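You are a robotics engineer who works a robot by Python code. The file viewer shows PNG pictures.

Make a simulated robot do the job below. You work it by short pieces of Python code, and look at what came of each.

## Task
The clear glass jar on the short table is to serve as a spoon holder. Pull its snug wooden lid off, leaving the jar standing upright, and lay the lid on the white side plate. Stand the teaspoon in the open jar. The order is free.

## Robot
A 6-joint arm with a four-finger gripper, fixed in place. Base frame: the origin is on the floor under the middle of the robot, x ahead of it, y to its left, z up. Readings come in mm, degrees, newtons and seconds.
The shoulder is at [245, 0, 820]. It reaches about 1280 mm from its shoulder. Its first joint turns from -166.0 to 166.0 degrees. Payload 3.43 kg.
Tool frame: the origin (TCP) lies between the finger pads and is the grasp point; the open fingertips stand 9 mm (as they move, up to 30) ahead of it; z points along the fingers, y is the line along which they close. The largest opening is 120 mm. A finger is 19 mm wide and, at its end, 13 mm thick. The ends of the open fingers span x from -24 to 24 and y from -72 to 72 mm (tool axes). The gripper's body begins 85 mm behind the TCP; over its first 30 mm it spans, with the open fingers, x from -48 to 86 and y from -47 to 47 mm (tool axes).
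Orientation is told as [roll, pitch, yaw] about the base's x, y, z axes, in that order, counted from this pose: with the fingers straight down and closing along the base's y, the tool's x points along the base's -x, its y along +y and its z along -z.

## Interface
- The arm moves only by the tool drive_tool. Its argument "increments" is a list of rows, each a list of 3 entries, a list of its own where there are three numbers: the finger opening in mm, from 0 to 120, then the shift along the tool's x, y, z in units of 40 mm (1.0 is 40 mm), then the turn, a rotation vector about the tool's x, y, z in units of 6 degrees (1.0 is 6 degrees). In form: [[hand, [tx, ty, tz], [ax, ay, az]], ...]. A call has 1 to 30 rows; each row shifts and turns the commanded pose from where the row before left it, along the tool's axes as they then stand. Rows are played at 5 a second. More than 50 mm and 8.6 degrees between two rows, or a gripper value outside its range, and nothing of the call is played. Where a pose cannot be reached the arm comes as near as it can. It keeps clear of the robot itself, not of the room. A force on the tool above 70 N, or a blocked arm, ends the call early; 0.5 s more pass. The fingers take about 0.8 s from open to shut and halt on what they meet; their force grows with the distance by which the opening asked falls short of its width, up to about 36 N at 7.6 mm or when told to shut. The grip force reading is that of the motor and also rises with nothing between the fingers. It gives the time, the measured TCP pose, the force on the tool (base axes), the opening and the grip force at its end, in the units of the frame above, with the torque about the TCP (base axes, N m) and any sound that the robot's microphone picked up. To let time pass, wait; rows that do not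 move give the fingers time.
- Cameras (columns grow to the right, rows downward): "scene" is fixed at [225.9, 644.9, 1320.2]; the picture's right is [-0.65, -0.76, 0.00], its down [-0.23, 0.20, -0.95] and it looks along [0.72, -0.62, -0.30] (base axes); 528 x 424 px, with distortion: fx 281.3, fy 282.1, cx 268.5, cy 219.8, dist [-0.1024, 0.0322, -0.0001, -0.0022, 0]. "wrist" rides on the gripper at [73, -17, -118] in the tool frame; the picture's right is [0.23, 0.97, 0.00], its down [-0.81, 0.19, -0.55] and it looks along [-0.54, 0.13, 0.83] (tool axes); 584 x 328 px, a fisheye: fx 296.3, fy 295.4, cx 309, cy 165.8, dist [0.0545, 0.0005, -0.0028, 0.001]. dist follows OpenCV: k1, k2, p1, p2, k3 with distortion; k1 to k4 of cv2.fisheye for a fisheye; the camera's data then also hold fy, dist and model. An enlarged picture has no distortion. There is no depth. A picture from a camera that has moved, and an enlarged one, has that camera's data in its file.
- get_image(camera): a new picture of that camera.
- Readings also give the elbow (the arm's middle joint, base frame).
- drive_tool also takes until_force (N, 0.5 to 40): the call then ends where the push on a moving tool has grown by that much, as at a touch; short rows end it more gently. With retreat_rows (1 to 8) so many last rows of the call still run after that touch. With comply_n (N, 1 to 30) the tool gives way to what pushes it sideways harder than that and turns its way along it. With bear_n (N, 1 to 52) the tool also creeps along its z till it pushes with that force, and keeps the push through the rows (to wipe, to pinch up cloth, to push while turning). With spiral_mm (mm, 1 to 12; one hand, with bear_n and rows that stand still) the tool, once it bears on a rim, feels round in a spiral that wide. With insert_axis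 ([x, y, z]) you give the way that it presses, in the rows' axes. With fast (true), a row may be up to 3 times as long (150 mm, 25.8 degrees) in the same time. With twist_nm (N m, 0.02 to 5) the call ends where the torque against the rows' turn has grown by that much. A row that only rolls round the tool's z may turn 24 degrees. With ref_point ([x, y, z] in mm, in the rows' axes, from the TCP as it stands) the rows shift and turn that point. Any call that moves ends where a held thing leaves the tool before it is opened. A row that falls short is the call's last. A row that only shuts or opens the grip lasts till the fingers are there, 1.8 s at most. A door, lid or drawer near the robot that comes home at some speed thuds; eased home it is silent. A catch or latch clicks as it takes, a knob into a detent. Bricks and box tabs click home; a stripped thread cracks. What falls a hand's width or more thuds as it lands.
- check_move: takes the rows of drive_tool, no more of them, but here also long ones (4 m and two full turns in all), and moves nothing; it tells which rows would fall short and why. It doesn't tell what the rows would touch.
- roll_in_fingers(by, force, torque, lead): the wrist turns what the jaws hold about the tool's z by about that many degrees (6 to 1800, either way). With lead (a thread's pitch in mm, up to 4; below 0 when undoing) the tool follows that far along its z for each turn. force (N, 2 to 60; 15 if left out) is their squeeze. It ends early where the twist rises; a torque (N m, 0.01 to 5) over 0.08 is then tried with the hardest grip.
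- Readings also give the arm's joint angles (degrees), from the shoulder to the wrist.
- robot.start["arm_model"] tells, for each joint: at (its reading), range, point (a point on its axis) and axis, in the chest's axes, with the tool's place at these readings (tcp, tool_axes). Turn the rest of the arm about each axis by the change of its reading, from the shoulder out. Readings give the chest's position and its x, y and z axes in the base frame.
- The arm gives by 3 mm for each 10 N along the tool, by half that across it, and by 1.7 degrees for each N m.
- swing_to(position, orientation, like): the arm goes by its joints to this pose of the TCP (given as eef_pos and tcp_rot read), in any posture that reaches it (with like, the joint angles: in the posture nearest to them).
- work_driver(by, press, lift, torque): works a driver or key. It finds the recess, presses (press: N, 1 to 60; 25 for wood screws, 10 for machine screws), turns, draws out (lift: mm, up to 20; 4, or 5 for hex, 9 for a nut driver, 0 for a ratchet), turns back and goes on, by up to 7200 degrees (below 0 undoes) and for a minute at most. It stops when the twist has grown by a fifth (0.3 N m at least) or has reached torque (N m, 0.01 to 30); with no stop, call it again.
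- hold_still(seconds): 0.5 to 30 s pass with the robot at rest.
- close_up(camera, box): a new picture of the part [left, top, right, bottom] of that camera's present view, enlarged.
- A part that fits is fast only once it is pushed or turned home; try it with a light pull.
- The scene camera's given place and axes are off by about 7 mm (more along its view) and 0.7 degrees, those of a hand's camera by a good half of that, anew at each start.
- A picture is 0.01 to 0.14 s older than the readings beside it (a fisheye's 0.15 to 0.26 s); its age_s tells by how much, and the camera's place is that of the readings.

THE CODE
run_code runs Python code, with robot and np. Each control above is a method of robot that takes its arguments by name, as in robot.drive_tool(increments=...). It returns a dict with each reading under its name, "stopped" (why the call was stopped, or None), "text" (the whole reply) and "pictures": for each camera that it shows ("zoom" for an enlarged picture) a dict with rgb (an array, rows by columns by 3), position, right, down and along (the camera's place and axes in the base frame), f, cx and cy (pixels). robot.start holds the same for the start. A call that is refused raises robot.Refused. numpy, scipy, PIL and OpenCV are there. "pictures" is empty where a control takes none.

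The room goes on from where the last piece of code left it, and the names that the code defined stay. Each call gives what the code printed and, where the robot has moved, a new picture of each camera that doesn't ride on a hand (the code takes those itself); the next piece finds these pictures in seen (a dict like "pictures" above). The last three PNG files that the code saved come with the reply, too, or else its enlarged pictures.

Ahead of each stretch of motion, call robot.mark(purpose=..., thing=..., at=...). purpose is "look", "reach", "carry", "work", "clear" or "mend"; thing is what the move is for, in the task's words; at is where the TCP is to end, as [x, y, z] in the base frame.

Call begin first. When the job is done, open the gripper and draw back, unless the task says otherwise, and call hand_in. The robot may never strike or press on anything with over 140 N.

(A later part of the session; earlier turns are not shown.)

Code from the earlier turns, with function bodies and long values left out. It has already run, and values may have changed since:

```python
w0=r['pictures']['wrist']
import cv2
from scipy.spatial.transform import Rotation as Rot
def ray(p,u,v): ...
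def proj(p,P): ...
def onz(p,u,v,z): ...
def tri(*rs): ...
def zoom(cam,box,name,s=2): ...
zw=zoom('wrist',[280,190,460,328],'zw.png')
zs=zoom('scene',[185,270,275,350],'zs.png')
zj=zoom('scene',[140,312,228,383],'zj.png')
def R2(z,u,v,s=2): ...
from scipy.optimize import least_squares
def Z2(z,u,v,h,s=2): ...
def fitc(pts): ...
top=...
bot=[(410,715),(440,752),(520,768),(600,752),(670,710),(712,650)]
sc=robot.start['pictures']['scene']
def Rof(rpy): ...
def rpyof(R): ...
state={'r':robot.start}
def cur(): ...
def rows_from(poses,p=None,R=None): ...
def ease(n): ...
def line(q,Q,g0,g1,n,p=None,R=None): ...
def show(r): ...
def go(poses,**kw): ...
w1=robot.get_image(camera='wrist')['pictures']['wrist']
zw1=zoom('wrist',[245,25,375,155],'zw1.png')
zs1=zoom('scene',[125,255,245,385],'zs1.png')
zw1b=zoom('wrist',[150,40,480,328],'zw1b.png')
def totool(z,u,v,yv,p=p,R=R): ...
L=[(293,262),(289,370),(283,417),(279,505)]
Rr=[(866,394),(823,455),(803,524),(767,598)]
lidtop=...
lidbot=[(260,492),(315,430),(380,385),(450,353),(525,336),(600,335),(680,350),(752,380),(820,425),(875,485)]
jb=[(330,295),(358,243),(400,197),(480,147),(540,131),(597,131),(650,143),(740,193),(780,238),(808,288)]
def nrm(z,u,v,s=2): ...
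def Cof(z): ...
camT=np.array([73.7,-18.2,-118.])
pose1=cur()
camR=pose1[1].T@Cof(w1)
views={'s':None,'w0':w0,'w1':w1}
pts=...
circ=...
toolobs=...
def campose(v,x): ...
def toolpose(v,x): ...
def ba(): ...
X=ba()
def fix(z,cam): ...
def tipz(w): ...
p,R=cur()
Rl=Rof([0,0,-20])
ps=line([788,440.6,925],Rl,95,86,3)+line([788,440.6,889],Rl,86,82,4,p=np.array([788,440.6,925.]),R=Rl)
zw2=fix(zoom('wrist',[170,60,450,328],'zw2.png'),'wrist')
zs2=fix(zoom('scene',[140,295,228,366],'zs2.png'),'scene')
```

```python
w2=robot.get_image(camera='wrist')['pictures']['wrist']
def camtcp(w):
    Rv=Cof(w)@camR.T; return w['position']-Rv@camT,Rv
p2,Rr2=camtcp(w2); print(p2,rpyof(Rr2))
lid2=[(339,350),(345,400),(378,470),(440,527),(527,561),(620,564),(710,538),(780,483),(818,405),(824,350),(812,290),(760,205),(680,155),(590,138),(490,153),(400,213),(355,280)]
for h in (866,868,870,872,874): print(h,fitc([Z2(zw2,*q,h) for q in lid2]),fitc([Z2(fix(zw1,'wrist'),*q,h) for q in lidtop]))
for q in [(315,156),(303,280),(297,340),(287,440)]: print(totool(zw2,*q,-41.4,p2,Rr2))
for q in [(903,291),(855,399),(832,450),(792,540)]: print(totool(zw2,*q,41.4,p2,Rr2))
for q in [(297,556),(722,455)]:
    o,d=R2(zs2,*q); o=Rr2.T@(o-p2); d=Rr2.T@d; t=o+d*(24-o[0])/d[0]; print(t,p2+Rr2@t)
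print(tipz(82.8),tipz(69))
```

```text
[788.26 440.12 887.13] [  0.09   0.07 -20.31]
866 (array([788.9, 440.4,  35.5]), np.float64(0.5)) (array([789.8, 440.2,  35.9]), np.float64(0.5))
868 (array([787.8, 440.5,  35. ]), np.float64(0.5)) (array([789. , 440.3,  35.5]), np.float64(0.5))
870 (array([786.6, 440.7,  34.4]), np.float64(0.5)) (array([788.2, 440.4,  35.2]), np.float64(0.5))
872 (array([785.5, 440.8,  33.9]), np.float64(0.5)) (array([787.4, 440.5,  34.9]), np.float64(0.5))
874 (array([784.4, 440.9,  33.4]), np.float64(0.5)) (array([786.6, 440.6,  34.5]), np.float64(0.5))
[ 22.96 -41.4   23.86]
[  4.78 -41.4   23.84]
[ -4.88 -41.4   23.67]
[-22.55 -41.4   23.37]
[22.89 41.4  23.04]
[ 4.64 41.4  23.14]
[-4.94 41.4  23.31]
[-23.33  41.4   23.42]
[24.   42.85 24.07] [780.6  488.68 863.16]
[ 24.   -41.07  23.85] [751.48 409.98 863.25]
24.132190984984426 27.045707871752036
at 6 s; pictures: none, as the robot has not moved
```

```python
views['w2']=w2
def raw(z,ref):
    z=dict(z)
    for k in ('position','right','down','along'): z[k]=ref[k]
    return z
zw2r=raw(zw2,w2); zs2r=raw(zs2,sc)
circ['lid']+=[('w2',zw2r,*q) for q in lid2]
circ['lidbot']+=[('w2',zw2r,*q) for q in [(395,203),(430,165),(470,139),(515,122),(560,116),(605,117),(650,125),(700,146),(745,178)]]
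for n,q in (('sug0',(764,892)),('sug1',(850,872)),('sug2',(909,951)),('sug3',(835,974)),('sug4',(721,975)),('sug5',(783,947)),('sug6',(871,1012)),('sug7',None),('c1',(274,744))):
    if q: pts[n].append(('w2',zw2r,*q))
dz=tipz(82.8)-tipz(95.3)-0.3
for q,x in zip([(315,156),(303,280),(297,340),(287,440)],(23.3,4.8,-4.8,-23.3)): toolobs.append(('w2',zw2r,*q,(lambda t,x=x:[x,-41.4,t[0]+dz]),'w2',1.))
for q,x in zip([(903,291),(855,399),(832,450),(792,540)],(23.3,4.8,-4.8,-23.3)): toolobs.append(('w2',zw2r,*q,(lambda t,x=x:[x,41.4,t[0]+dz]),'w2',1.))
toolobs+=[('s',zs2r,215,443,lambda t:[t[2],t[3]-6.25,t[4]+dz],'w2',.5),('s',zs2r,771,321,lambda t:[t[2],-t[3]+6.25,t[4]+dz],'w2',.5),
('w2',zw2r,1070,412,lambda t:[t[2],t[3]-6.25,t[4]+dz],'w2',.5),('w2',zw2r,138,208,lambda t:[t[2],-t[3]+6.25,t[4]+dz],'w2',.5),
('s',zs2r,189,299,lambda t:[t[5],t[6]-6.25,t[7]+dz],'w2',.5),('s',zs2r,765,181,lambda t:[t[5],-t[6]+6.25,t[7]+dz],'w2',.5)]
X=ba()
```

```text
scene [ 3.1  -7.84  1.3  -0.02  0.07  0.65] wrist [0.13 0.94 4.54 0.22 0.01 0.15]
tool [ 20.35   8.71  24.04  60.6   -9.61  23.76  61.33 -43.73] [1.38 1.04 0.64 0.43 1.55 1.01 0.46 1.58]
jar [787.4  440.35 869.49  34.77 858.11  34.88 750.62  34.53] [0.68 0.33 1.66 0.27 1.75 0.48 2.11 0.55]
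cost 40.629637024652695 353
hend [770.37 299.12 749.13]
W [994.76 262.38 792.52]
c1 [969.53 315.49 766.12]
c2 [1144.33  252.6   771.03]
c3 [933.87 213.37 768.21]
tip [869.06 199.93 756.41]
neck [836.68 234.89 758.64]
8 [1002.54  203.63  791.04]
sug0 [1097.98  475.52  747.28]
sug1 [1081.53  507.72  751.11]
sug2 [1140.62  534.37  751.18]
sug3 [1156.    504.51  749.95]
sug4 [1157.95  454.7   746.49]
sug5 [1132.45  481.32  750.66]
sug6 [1190.33  520.46  748.99]
sug7 [1205.94  477.96  749.16]
sug8 [1212.53  460.47  762.58]
at 6 s; pictures: none, as the robot has not moved
```

```python
robot.mark(purpose='reach',thing='wooden lid',at=[788,440.4,887])
r=robot.drive_tool(increments=[[72,[0,0,0],[0,0,0]],[61,[0,0,0],[0,0,0]],[61,[0,0,0],[0,0,0]],[61,[0,0,0],[0,0,0]]]); state['r']=r; show(r)
zs3=fix(zoom('scene',[140,312,228,383],'zs3.png'),'scene')
```

```text
{'stopped': None, 'clock': 7.1, 'eef_pos': [787.8, 440.8, 888.8], 'tcp_rot': [0.0, 0.1, -20.2], 'ft_force': [-0.9, 0.6, 0.2], 'moment': [0.12, 0.02, 0.03], 'gripper_width': 69.4, 'finger_force': 35.9, 'joint angles': [-39.8, 19.9, 0.0, 109.3, -0.4, 89.3, 60.1]}
['mean force: [-0.75, 0.06, 0.42]', "joints allow a turn about the tool's z of: [110.0, -230.0]"]
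at 7 s; pictures: scene, zs3.png
```

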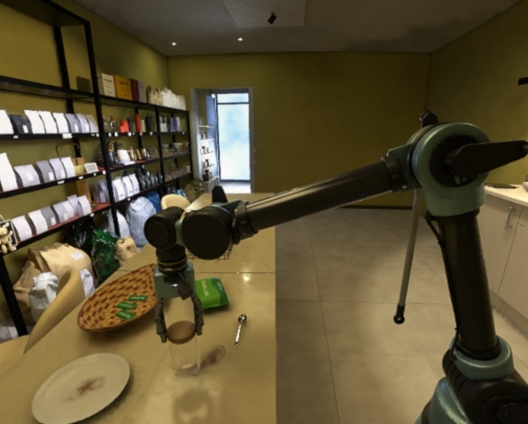

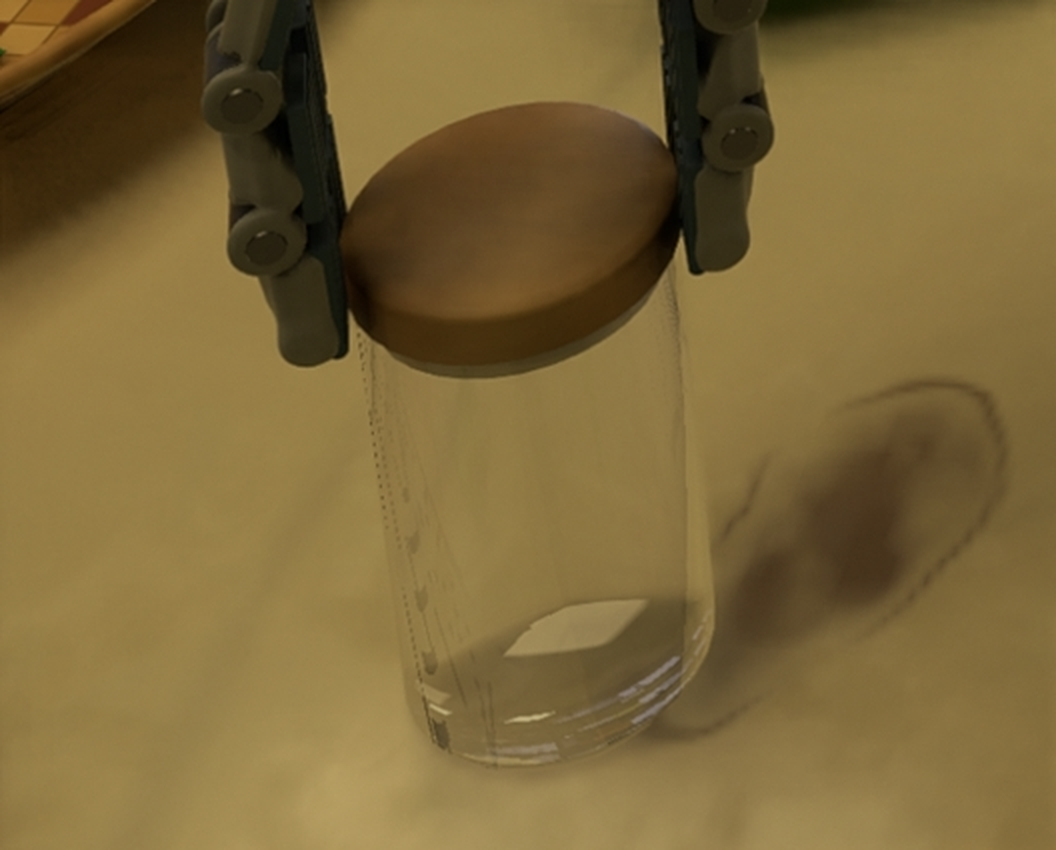

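```python
robot.mark(purpose='work',thing='wooden lid',at=[788,440.4,894])
r=robot.drive_tool(increments=[[61,[0,0,-1.4/40],[0,0,0]]]*5+[[61,[0,0,0],[0,0,0]]]*3); state['r']=r; show(r)
zs4=fix(zoom('scene',[140,312,228,383],'zs4.png'),'scene')
```

```text
{'stopped': None, 'clock': 8.8, 'eef_pos': [788.1, 440.6, 896.4], 'tcp_rot': [-0.2, -0.1, -20.3], 'ft_force': [0.3, 0.1, -2.8], 'moment': [-0.03, -0.02, -0.01], 'gripper_width': 69.4, 'finger_force': 35.3, 'joint angles': [-39.9, 19.7, 0.0, 108.4, -0.6, 89.4, 60.2]}
['mean force: [0.03, 0.1, -2.91]', "joints allow a turn about the tool's z of: [110.0, -230.0]"]
at 9 s; pictures: scene, zs4.png
```

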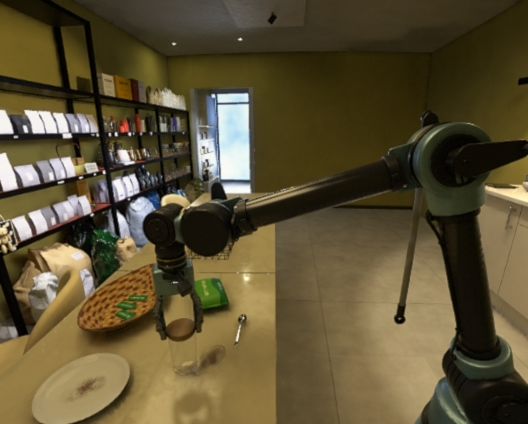

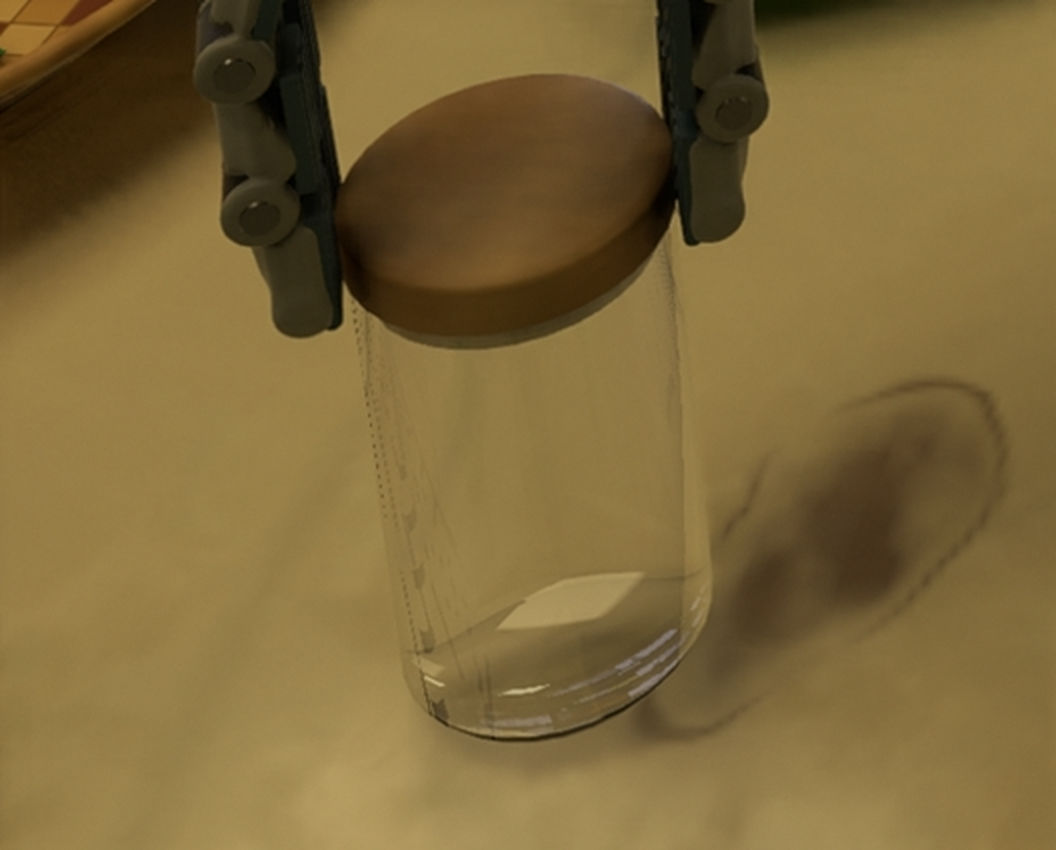

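```python
zs5=fix(zoom('scene',[160,312,204,347],'zs5.png'),'scene')
zw5=fix(zoom('wrist',[215,85,405,255],'zw5.png'),'wrist')
w5=robot.get_image(camera='wrist')['pictures']['wrist']
p5,R5=camtcp(w5); print(p5,rpyof(R5))
```

```text
[788.95 441.12 895.66] [ -0.28  -0.11 -20.28]
at 9 s; pictures: zs5.png, zw5.png
```

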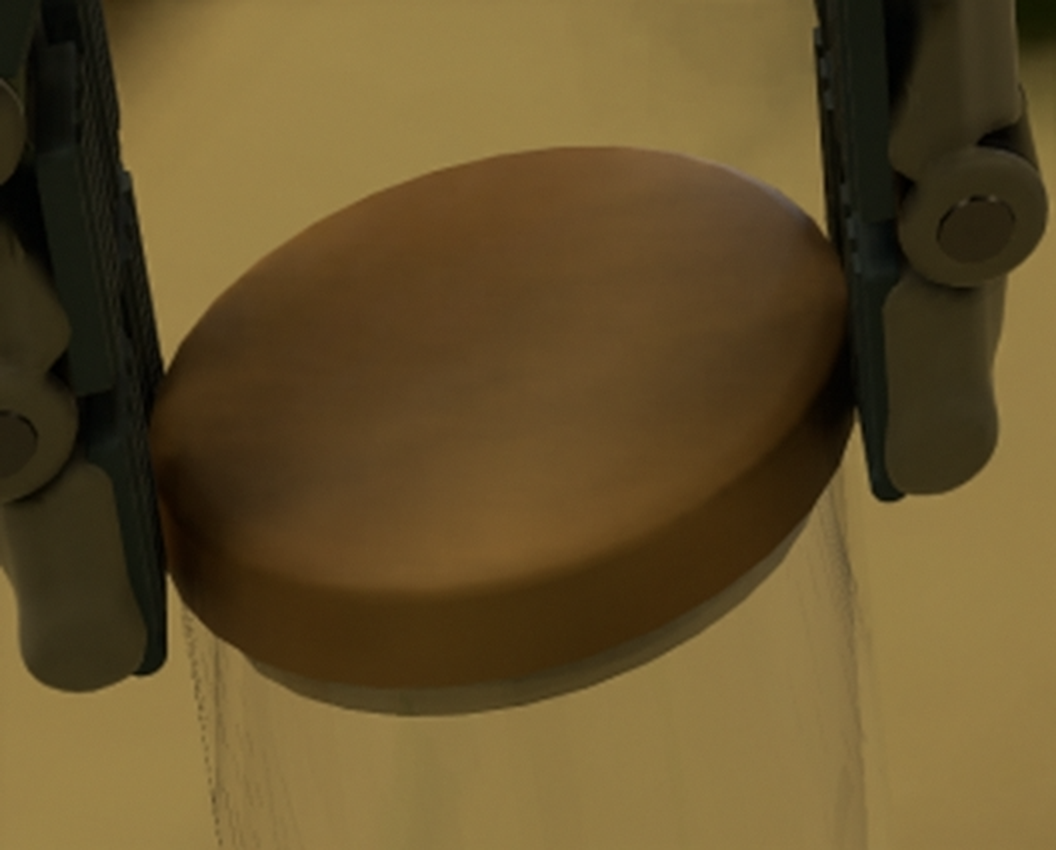

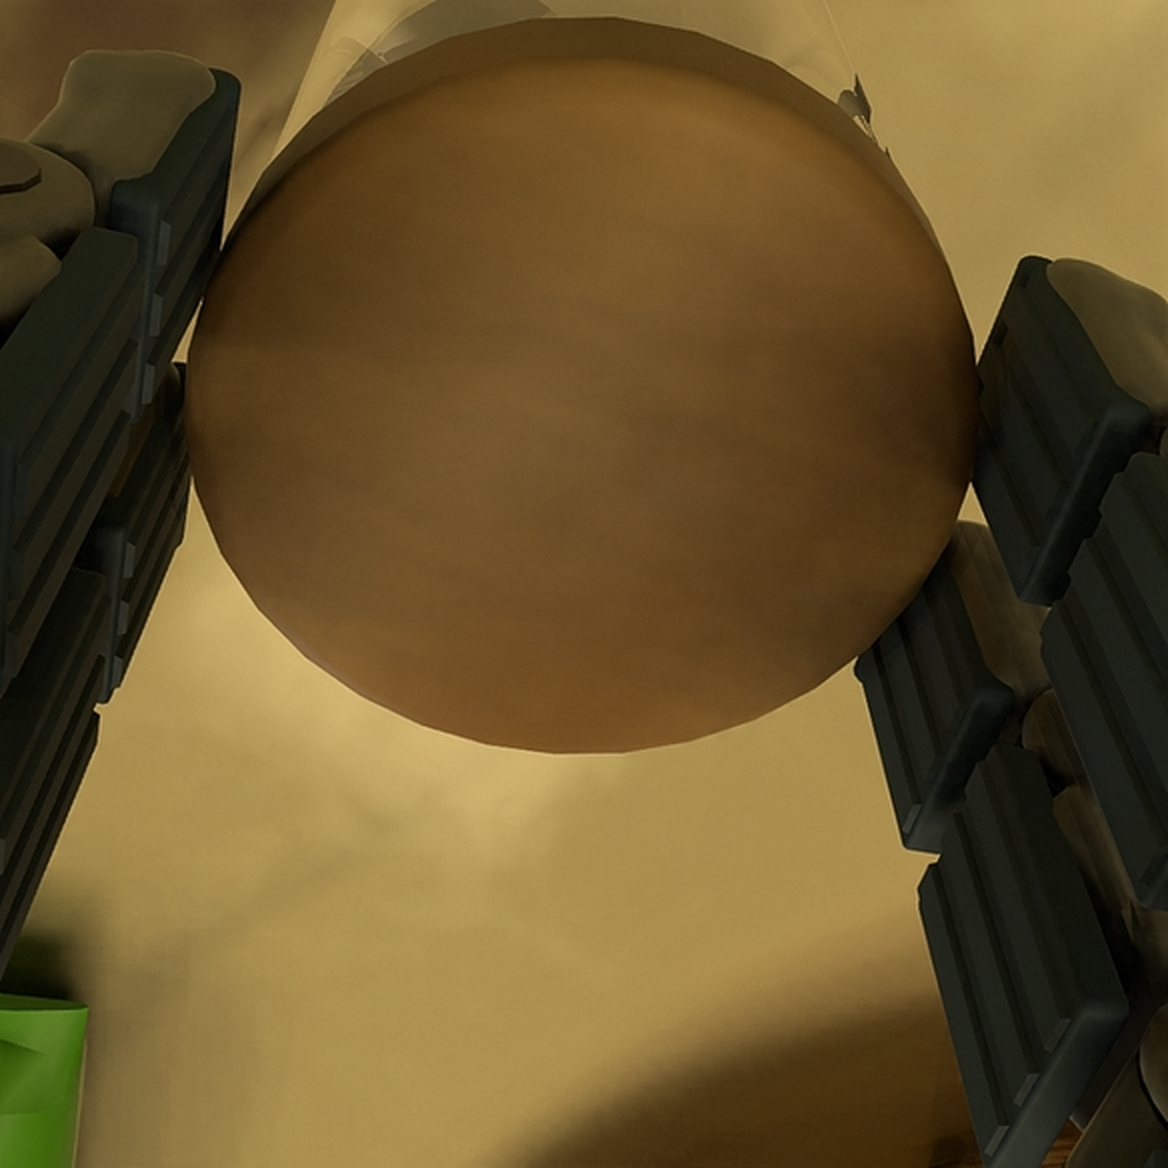

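```python
def intool(z,u,v,p,R):
    o,d=R2(z,u,v); return R.T@(o-p),R.T@d
def atz(z,q,h,p=p5,R=R5):
    o,d=intool(z,*q,p,R); return o+d*(h-o[2])/d[2]
lbw=[(275,160),(325,105),(385,65),(465,33),(545,18),(615,17),(700,33),(780,69),(838,104),(887,155)]
ltw=[(188,370),(190,470),(215,545),(258,610),(308,660),(420,724),(552,752),(625,751),(757,718),(857,655),(948,548),(973,470),(977,385),(960,305)]
lbs=[(180,590),(215,632),(270,665),(340,683),(410,688),(500,680),(600,655),(700,605),(780,542),(830,480)]
lts=[(152,430),(175,350),(220,290),(300,233),(400,184),(500,155),(590,146),(680,157),(760,185),(820,230)]
for h in (26,28,30,32): print(h,'w',fitc([atz(zw5,q,h) for q in lbw]),'s',fitc([atz(zs5,q,h) for q in lbs]))
for h in (15,17,19,21): print(h,'top w',fitc([atz(zw5,q,h) for q in ltw]),'s',fitc([atz(zs5,q,h) for q in lts]))
for q,y in [((240,83),-34.7),((186,366),-34.7),((178,545),-34.7),((1022,260),34.7),((856,668),34.7)]: print(totool(zw5,*q,y,p5,R5))
for q in [(163,668),(875,495)]:
    o,d=intool(zs5,*q,p5,R5); print(o+d*(23.3-o[0])/d[0])
plug=[(245,655),(300,695),(420,716),(540,700),(650,660),(750,595),(805,525)]
for h in (34,36,38,40): print(h,'plug',fitc([atz(zs5,q,h) for q in plug]))
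```

```text
26 w (array([ 1.5, -0.2, 34.1]), np.float64(0.2)) s (array([ 6.4, -0.8, 34.3]), np.float64(0.2))
28 w (array([ 0.5,  0. , 34.6]), np.float64(0.2)) s (array([ 3.8, -0.8, 34.4]), np.float64(0.2))
30 w (array([-0.5,  0.3, 35.1]), np.float64(0.2)) s (array([ 1.2, -0.7, 34.6]), np.float64(0.2))
32 w (array([-1.6,  0.5, 35.6]), np.float64(0.2)) s (array([-1.4, -0.7, 34.7]), np.float64(0.2))
15 top w (array([ 1.8, -0.4, 33.9]), np.float64(0.3)) s (array([ 5.9, -0.5, 34.2]), np.float64(0.4))
17 top w (array([ 0.6, -0.1, 34.4]), np.float64(0.3)) s (array([ 3.3, -0.5, 34.3]), np.float64(0.4))
19 top w (array([-0.5,  0.2, 34.9]), np.float64(0.3)) s (array([ 0.6, -0.4, 34.5]), np.float64(0.4))
21 top w (array([-1.6,  0.4, 35.4]), np.float64(0.3)) s (array([-2. , -0.4, 34.6]), np.float64(0.4))
[ 21.22 -34.7   30.86]
[  0.12 -34.7   18.52]
[-25.33 -34.7   28.46]
[22.37 34.7  27.59]
[-24.    34.7   27.75]
[23.3  34.01 29.17]
[ 23.3  -35.48  28.35]
34 plug (array([ 4.1, -0.8, 31.1]), np.float64(0.3))
36 plug (array([ 1.5, -0.8, 31.3]), np.float64(0.3))
38 plug (array([-1. , -0.7, 31.4]), np.float64(0.3))
40 plug (array([-3.6, -0.7, 31.5]), np.float64(0.3))
at 9 s; pictures: none, as the robot has not moved
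```

```python
r=robot.hold_still(seconds=1.5); state['r']=r; show(r)
zs6=fix(zoom('scene',[140,312,228,383],'zs6.png'),'scene')
def shift(a,b,box):
    l,t,rr,bb=box
    A=cv2.cvtColor(a['rgb'],cv2.COLOR_RGB2GRAY).astype(np.float32); B=cv2.cvtColor(b['rgb'],cv2.COLOR_RGB2GRAY).astype(np.float32)
    A=cv2.resize(A,None,fx=4,fy=4,interpolation=cv2.INTER_CUBIC);B=cv2.resize(B,None,fx=4,fy=4,interpolation=cv2.INTER_CUBIC)
    m=cv2.matchTemplate(B,A[2*t:2*bb,2*l:2*rr],cv2.TM_CCOEFF_NORMED); _,v,_,loc=cv2.minMaxLoc(m)
    return (loc[0]/2-l,loc[1]/2-t,round(v,2))
jbox=(480,580,700,735); lbox=(400,90,640,385)
for n,z in (('closed',zs3),('lift',zs4),('hold',zs6)): print(n,'jar',shift(zj,z,jbox),'lid',shift(zj,z,lbox))
```

```text
{'stopped': None, 'clock': 10.3, 'eef_pos': [787.9, 440.6, 896.4], 'tcp_rot': [-0.2, -0.1, -20.3], 'ft_force': [0.8, -0.1, -3.3], 'moment': [-0.02, 0.0, 0.02], 'gripper_width': 69.4, 'finger_force': 35.4, 'joint angles': [-39.9, 19.7, 0.0, 108.4, -0.6, 89.4, 60.2]}
['mean force: [0.16, -0.21, -2.72]']
closed jar (-0.5, -0.5, 0.99) lid (-0.5, -1.0, 0.86)
lift jar (-4.0, -28.0, 0.87) lid (-5.5, -30.0, 0.86)
hold jar (-3.0, -27.0, 0.87) lid (-4.5, -29.0, 0.86)
at 10 s; pictures: scene, zs6.png
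```

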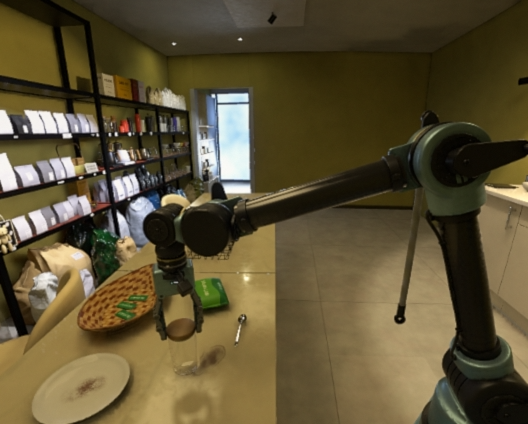

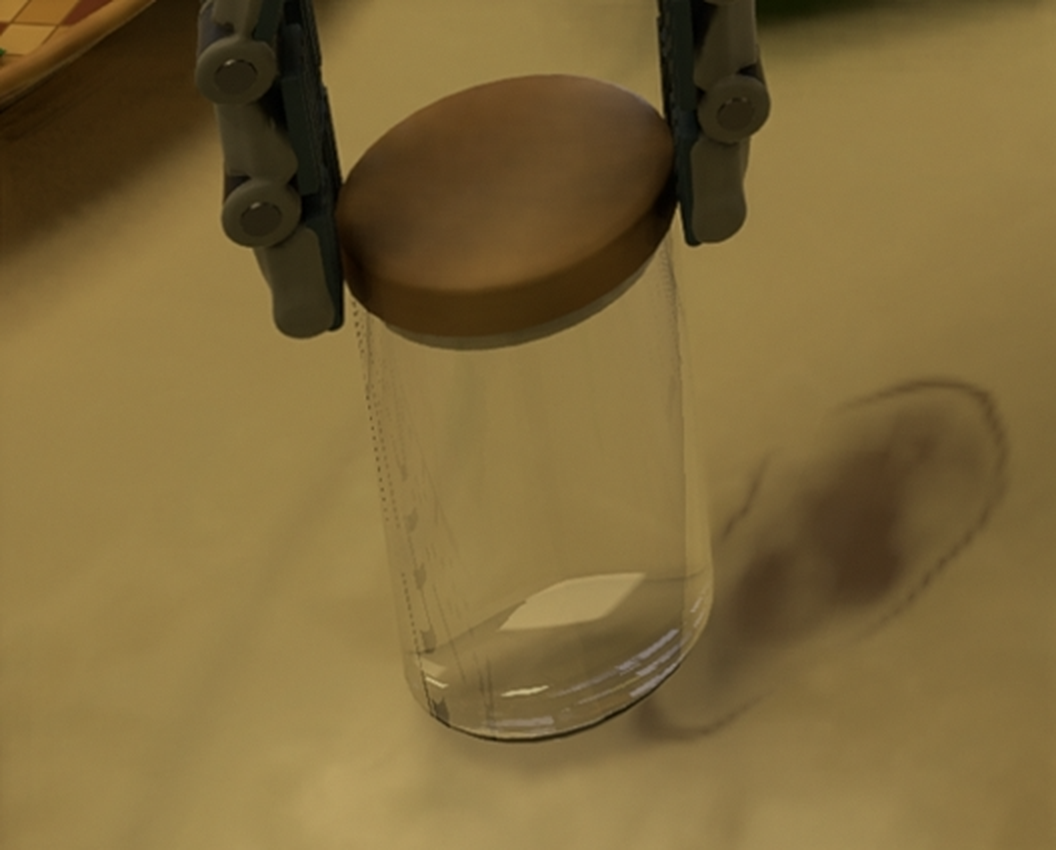

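```python
Z=[0,0,0]
def dzrow(g,dz): return [g,[0,0,-dz/40],Z]
robot.mark(purpose='mend',thing='wooden lid',at=[788,440.4,892])
rows=[dzrow(61,-2.5),dzrow(61,-2.5),dzrow(61,-2.0),dzrow(61,0),dzrow(76,0),dzrow(76,1.5),dzrow(76,2.0),dzrow(76,0),dzrow(63,0),dzrow(63,0)]
r=robot.drive_tool(increments=rows); state['r']=r; show(r)
zs7=fix(zoom('scene',[140,312,228,383],'zs7.png'),'scene'); print('jar',shift(zj,zs7,jbox),'lid',shift(zj,zs7,lbox))
robot.mark(purpose='work',thing='wooden lid',at=[788,440.4,897])
r=robot.drive_tool(increments=[dzrow(63,1.25)]*4+[dzrow(63,0)]*3); state['r']=r; show(r)
zs8=fix(zoom('scene',[140,312,228,383],'zs8.png'),'scene'); print('jar',shift(zj,zs8,jbox),'lid',shift(zj,zs8,lbox))
```

```text
{'stopped': None, 'clock': 13.1, 'eef_pos': [788.2, 441.0, 892.2], 'tcp_rot': [-0.2, 0.1, -20.3], 'ft_force': [-1.0, -1.7, -0.3], 'moment': [-0.08, 0.02, 0.0], 'gripper_width': 69.4, 'finger_force': 21.3, 'joint angles': [-39.9, 20.0, 0.0, 108.7, -0.6, 89.7, 60.2]}
['mean force: [-0.23, -0.53, 0.7]', "joints allow a turn about the tool's z of: [110.0, -230.0]"]
jar (0.0, -5.5, 0.97) lid (-1.0, -5.5, 0.86)
{'stopped': None, 'clock': 14.6, 'eef_pos': [788.3, 441.7, 895.5], 'tcp_rot': [-0.1, 0.1, -20.3], 'ft_force': [0.3, 0.1, -3.1], 'moment': [0.01, 0.02, -0.02], 'gripper_width': 69.4, 'finger_force': 21.5, 'joint angles': [-39.9, 19.9, 0.0, 108.3, -0.5, 89.6, 60.2]}
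['mean force: [-0.31, -0.09, -2.84]', "joints allow a turn about the tool's z of: [110.0, -230.0]"]
jar (-6.0, -16.0, 0.92) lid (-6.0, -18.0, 0.86)
at 15 s; pictures: scene, zs7.png, zs8.png
```

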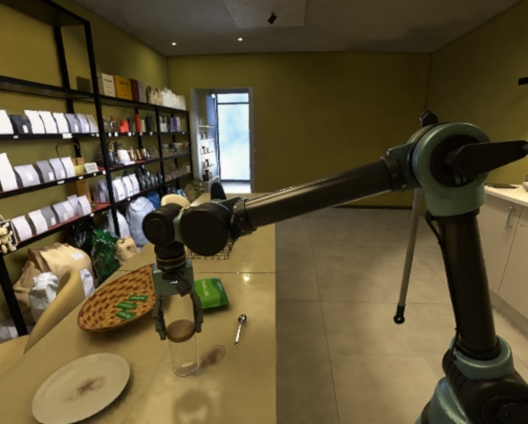

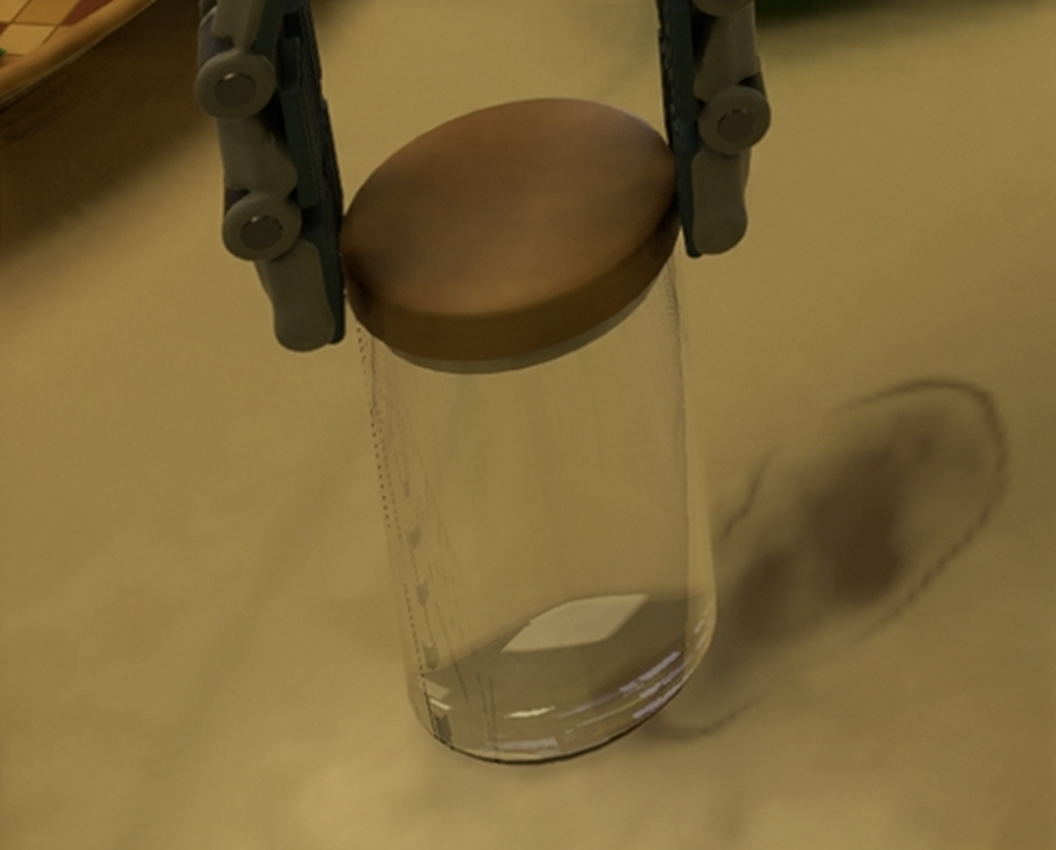

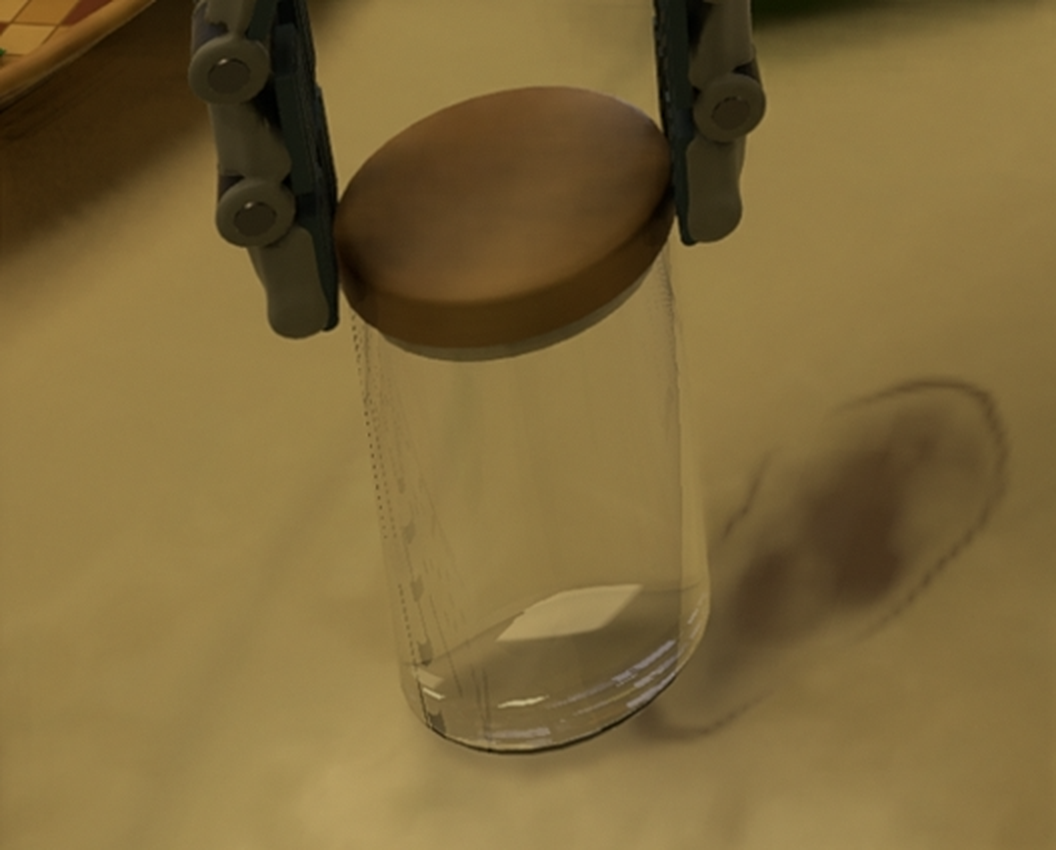

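```python
robot.mark(purpose='work',thing='wooden lid',at=[788,441,890])
rows=[dzrow(60,-2.5),dzrow(60,-2.5),dzrow(60,-2.0)]+[[60,Z,[1/6,0,0]]]*3+[dzrow(60,0)]*3
r=robot.drive_tool(increments=rows,ref_point=[0,34.5,32]); state['r']=r; show(r)
zs9=fix(zoom('scene',[140,312,228,383],'zs9.png'),'scene'); print('jar',shift(zj,zs9,jbox),'lid',shift(zj,zs9,lbox))
```

```text
{'stopped': None, 'clock': 16.5, 'eef_pos': [788.6, 442.1, 893.5], 'tcp_rot': [-1.6, 0.1, -20.0], 'ft_force': [1.4, 4.0, 6.5], 'moment': [0.73, -0.26, 0.05], 'gripper_width': 69.4, 'finger_force': 34.8, 'joint angles': [-40.2, 20.7, 0.0, 108.4, -1.2, 90.8, 60.3]}
['mean force: [1.17, 3.78, 5.74]', "joints allow a turn about the tool's z of: [110.0, -230.0]"]
jar (-2.0, -5.5, 0.92) lid (-9.0, -4.5, 0.86)
at 17 s; pictures: scene, zs9.png
```

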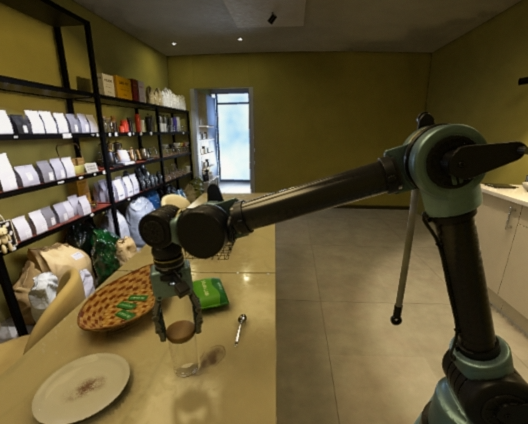

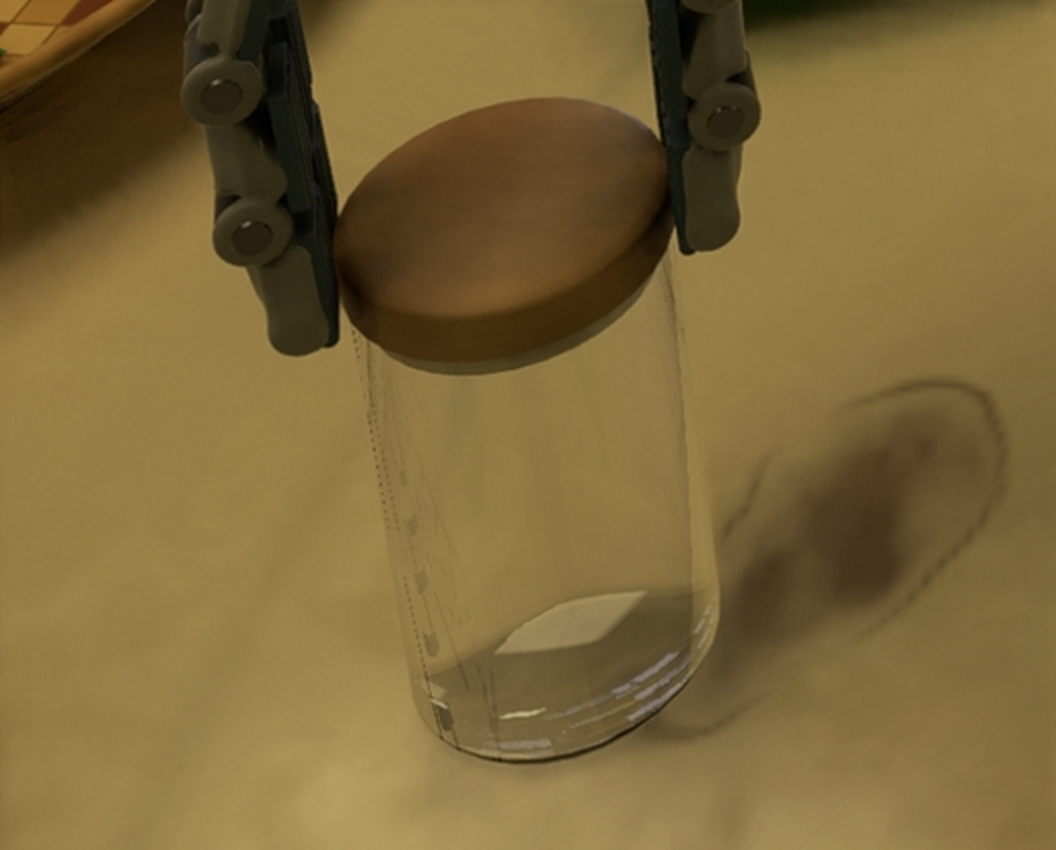

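```python
rows=[[60,[0,0,1.0/40],[1/8,0,0]]]*4+[dzrow(60,0)]*3
r=robot.drive_tool(increments=rows,ref_point=[0,34.5,32]); state['r']=r; show(r)
zs10=fix(zoom('scene',[140,312,228,383],'zs10.png'),'scene'); print('jar',shift(zj,zs10,jbox),'lid',shift(zj,zs10,lbox))
```

```text
{'stopped': None, 'clock': 18.0, 'eef_pos': [789.4, 445.4, 892.2], 'tcp_rot': [-4.2, 0.1, -20.1], 'ft_force': [0.7, 3.1, 11.2], 'moment': [0.78, -0.32, 0.01], 'gripper_width': 69.4, 'finger_force': 35.8, 'joint angles': [-40.7, 22.0, 0.0, 108.0, -2.5, 93.1, 60.6]}
['mean force: [1.24, 3.56, 10.73]', "joints allow a turn about the tool's z of: [110.0, -230.0]"]
jar (-4.0, -8.5, 0.85) lid (-13.5, -8.0, 0.84)
at 18 s; pictures: scene, zs10.png
```

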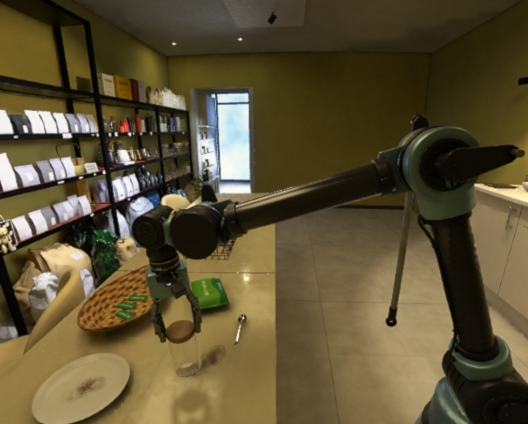

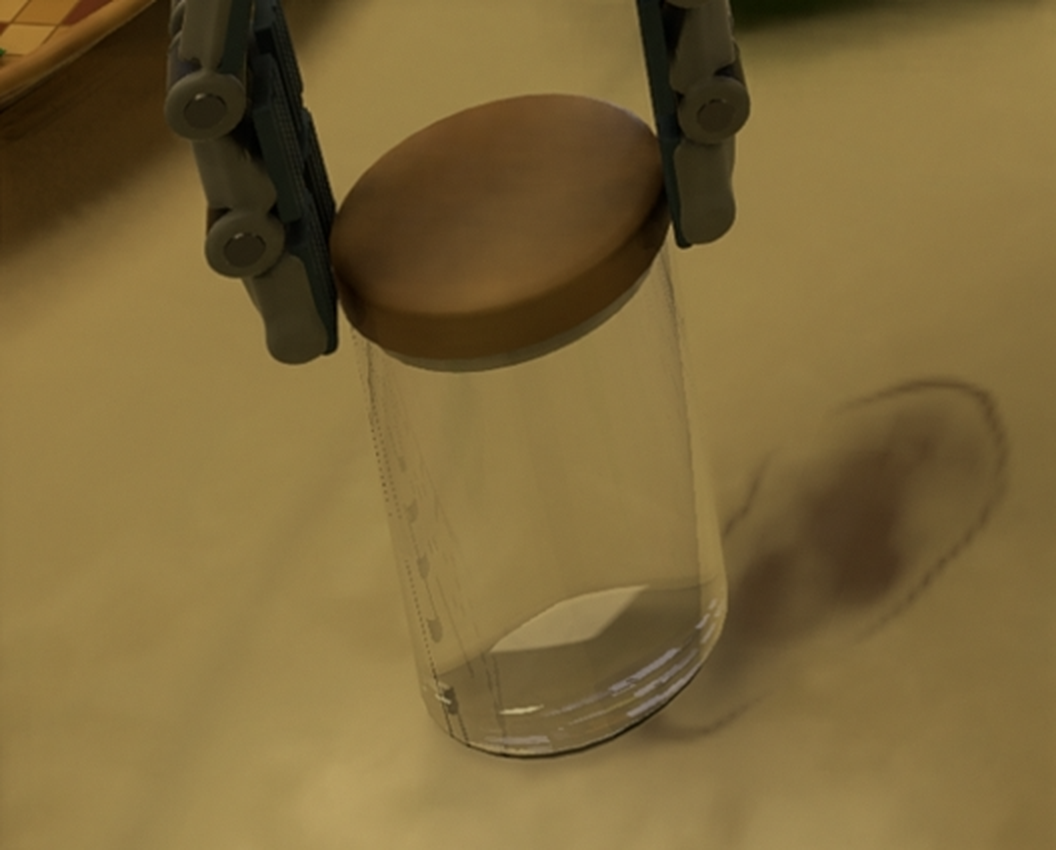

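```python
rows=[[60,[0,-0.4/40,0],[1/6,0,0]]]*5+[dzrow(60,0)]*3
r=robot.drive_tool(increments=rows,ref_point=[0,-34.7,22.5]); state['r']=r; show(r)
zs11=fix(zoom('scene',[140,312,228,383],'zs11.png'),'scene'); print('jar',shift(zj,zs11,jbox),'lid',shift(zj,zs11,lbox))
zw11=fix(zoom('wrist',[215,55,405,255],'zw11.png'),'wrist')
```

```text
{'stopped': None, 'clock': 19.7, 'eef_pos': [789.0, 444.1, 890.1], 'tcp_rot': [-9.6, 0.2, -19.9], 'ft_force': [1.7, 4.8, 6.4], 'moment': [0.75, -0.31, 0.03], 'gripper_width': 69.5, 'finger_force': 35.4, 'joint angles': [-41.6, 24.3, 0.0, 107.7, -4.9, 97.9, 61.2]}
['mean force: [1.95, 3.95, 7.96]', "joints allow a turn about the tool's z of: [110.0, -230.0]"]
jar (4.0, -9.5, 0.86) lid (-4.5, -8.5, 0.83)
at 20 s; pictures: scene, zs11.png, zw11.png
```

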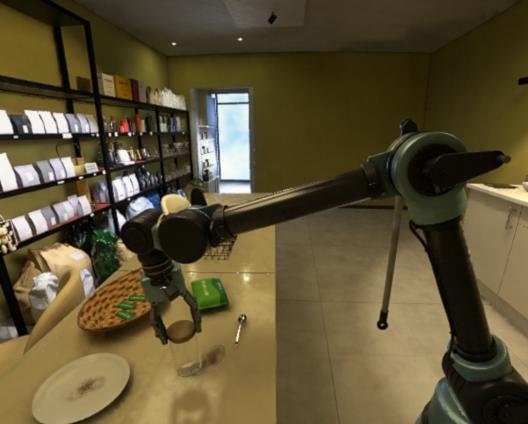

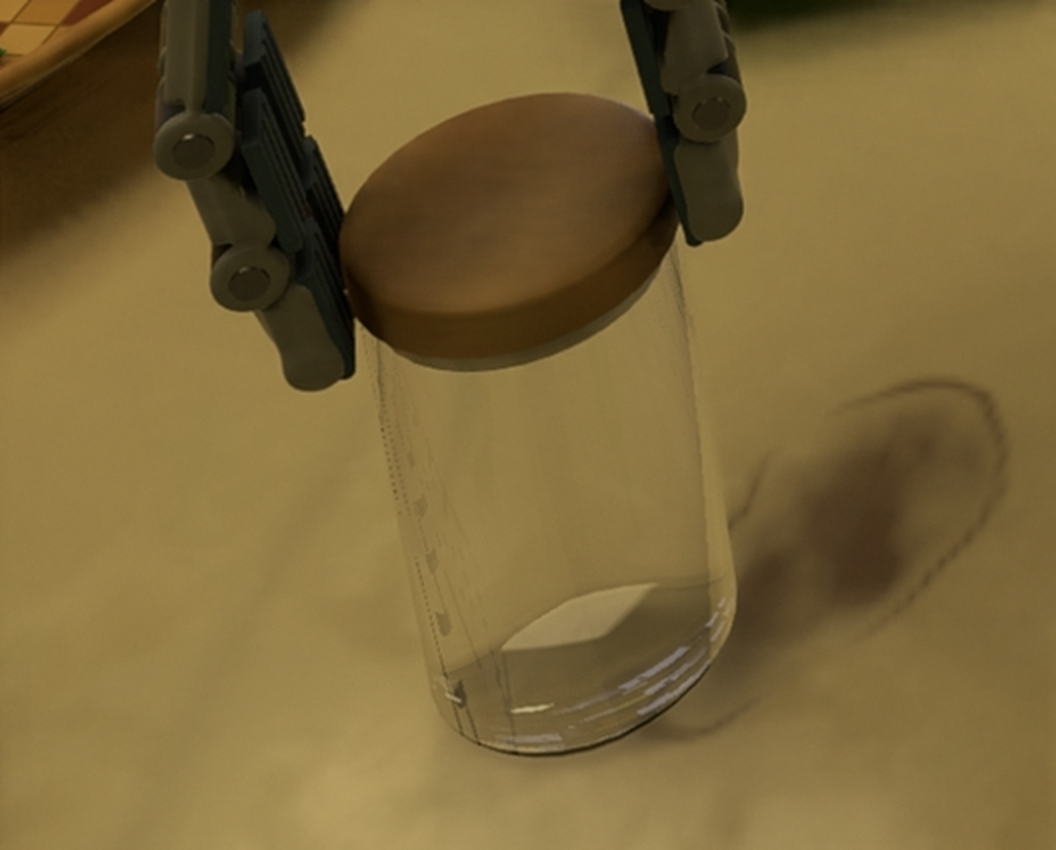

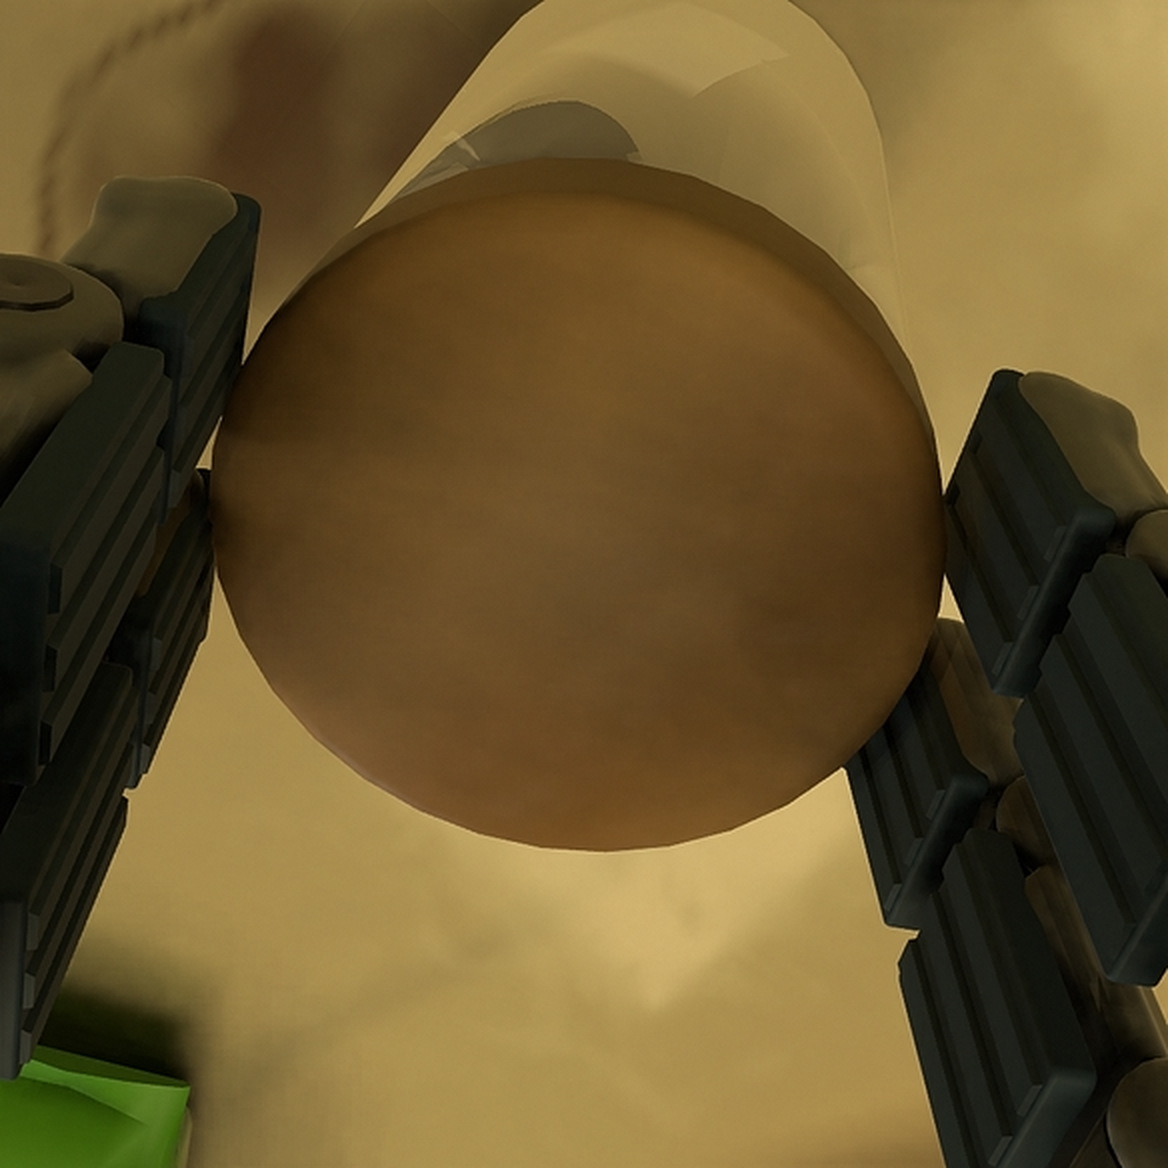

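```python
robot.mark(purpose='mend',thing='wooden lid',at=[787,439,889])
rows=[[60,[0,0,-0.5/40],[-1.3/6,0,0]]]*3+[[80,Z,Z]]+[[80,[0,0,0],[-7.1/18,0,0]]]*3+[[80,Z,Z]]
r=robot.drive_tool(increments=rows,ref_point=[0,0,25]); state['r']=r; show(r)
zs12=fix(zoom('scene',[140,312,228,383],'zs12.png'),'scene'); print('jar',shift(zj,zs12,jbox),'lid',shift(zj,zs12,lbox))
zw12=fix(zoom('wrist',[215,45,405,255],'zw12.png'),'wrist')
```

```text
{'stopped': None, 'clock': 21.6, 'eef_pos': [788.1, 438.2, 889.8], 'tcp_rot': [-0.2, 0.1, -20.5], 'ft_force': [0.7, 0.1, 0.3], 'moment': [0.05, 0.0, 0.02], 'gripper_width': 80.3, 'finger_force': 0.2, 'joint angles': [-39.7, 20.0, 0.0, 109.2, -0.5, 89.6, 60.1]}
["joints allow a turn about the tool's z of: [110.0, -230.0]"]
jar (23.0, -10.5, 0.94) lid (23.5, -9.5, 0.87)
at 22 s; pictures: scene, zs12.png, zw12.png
```

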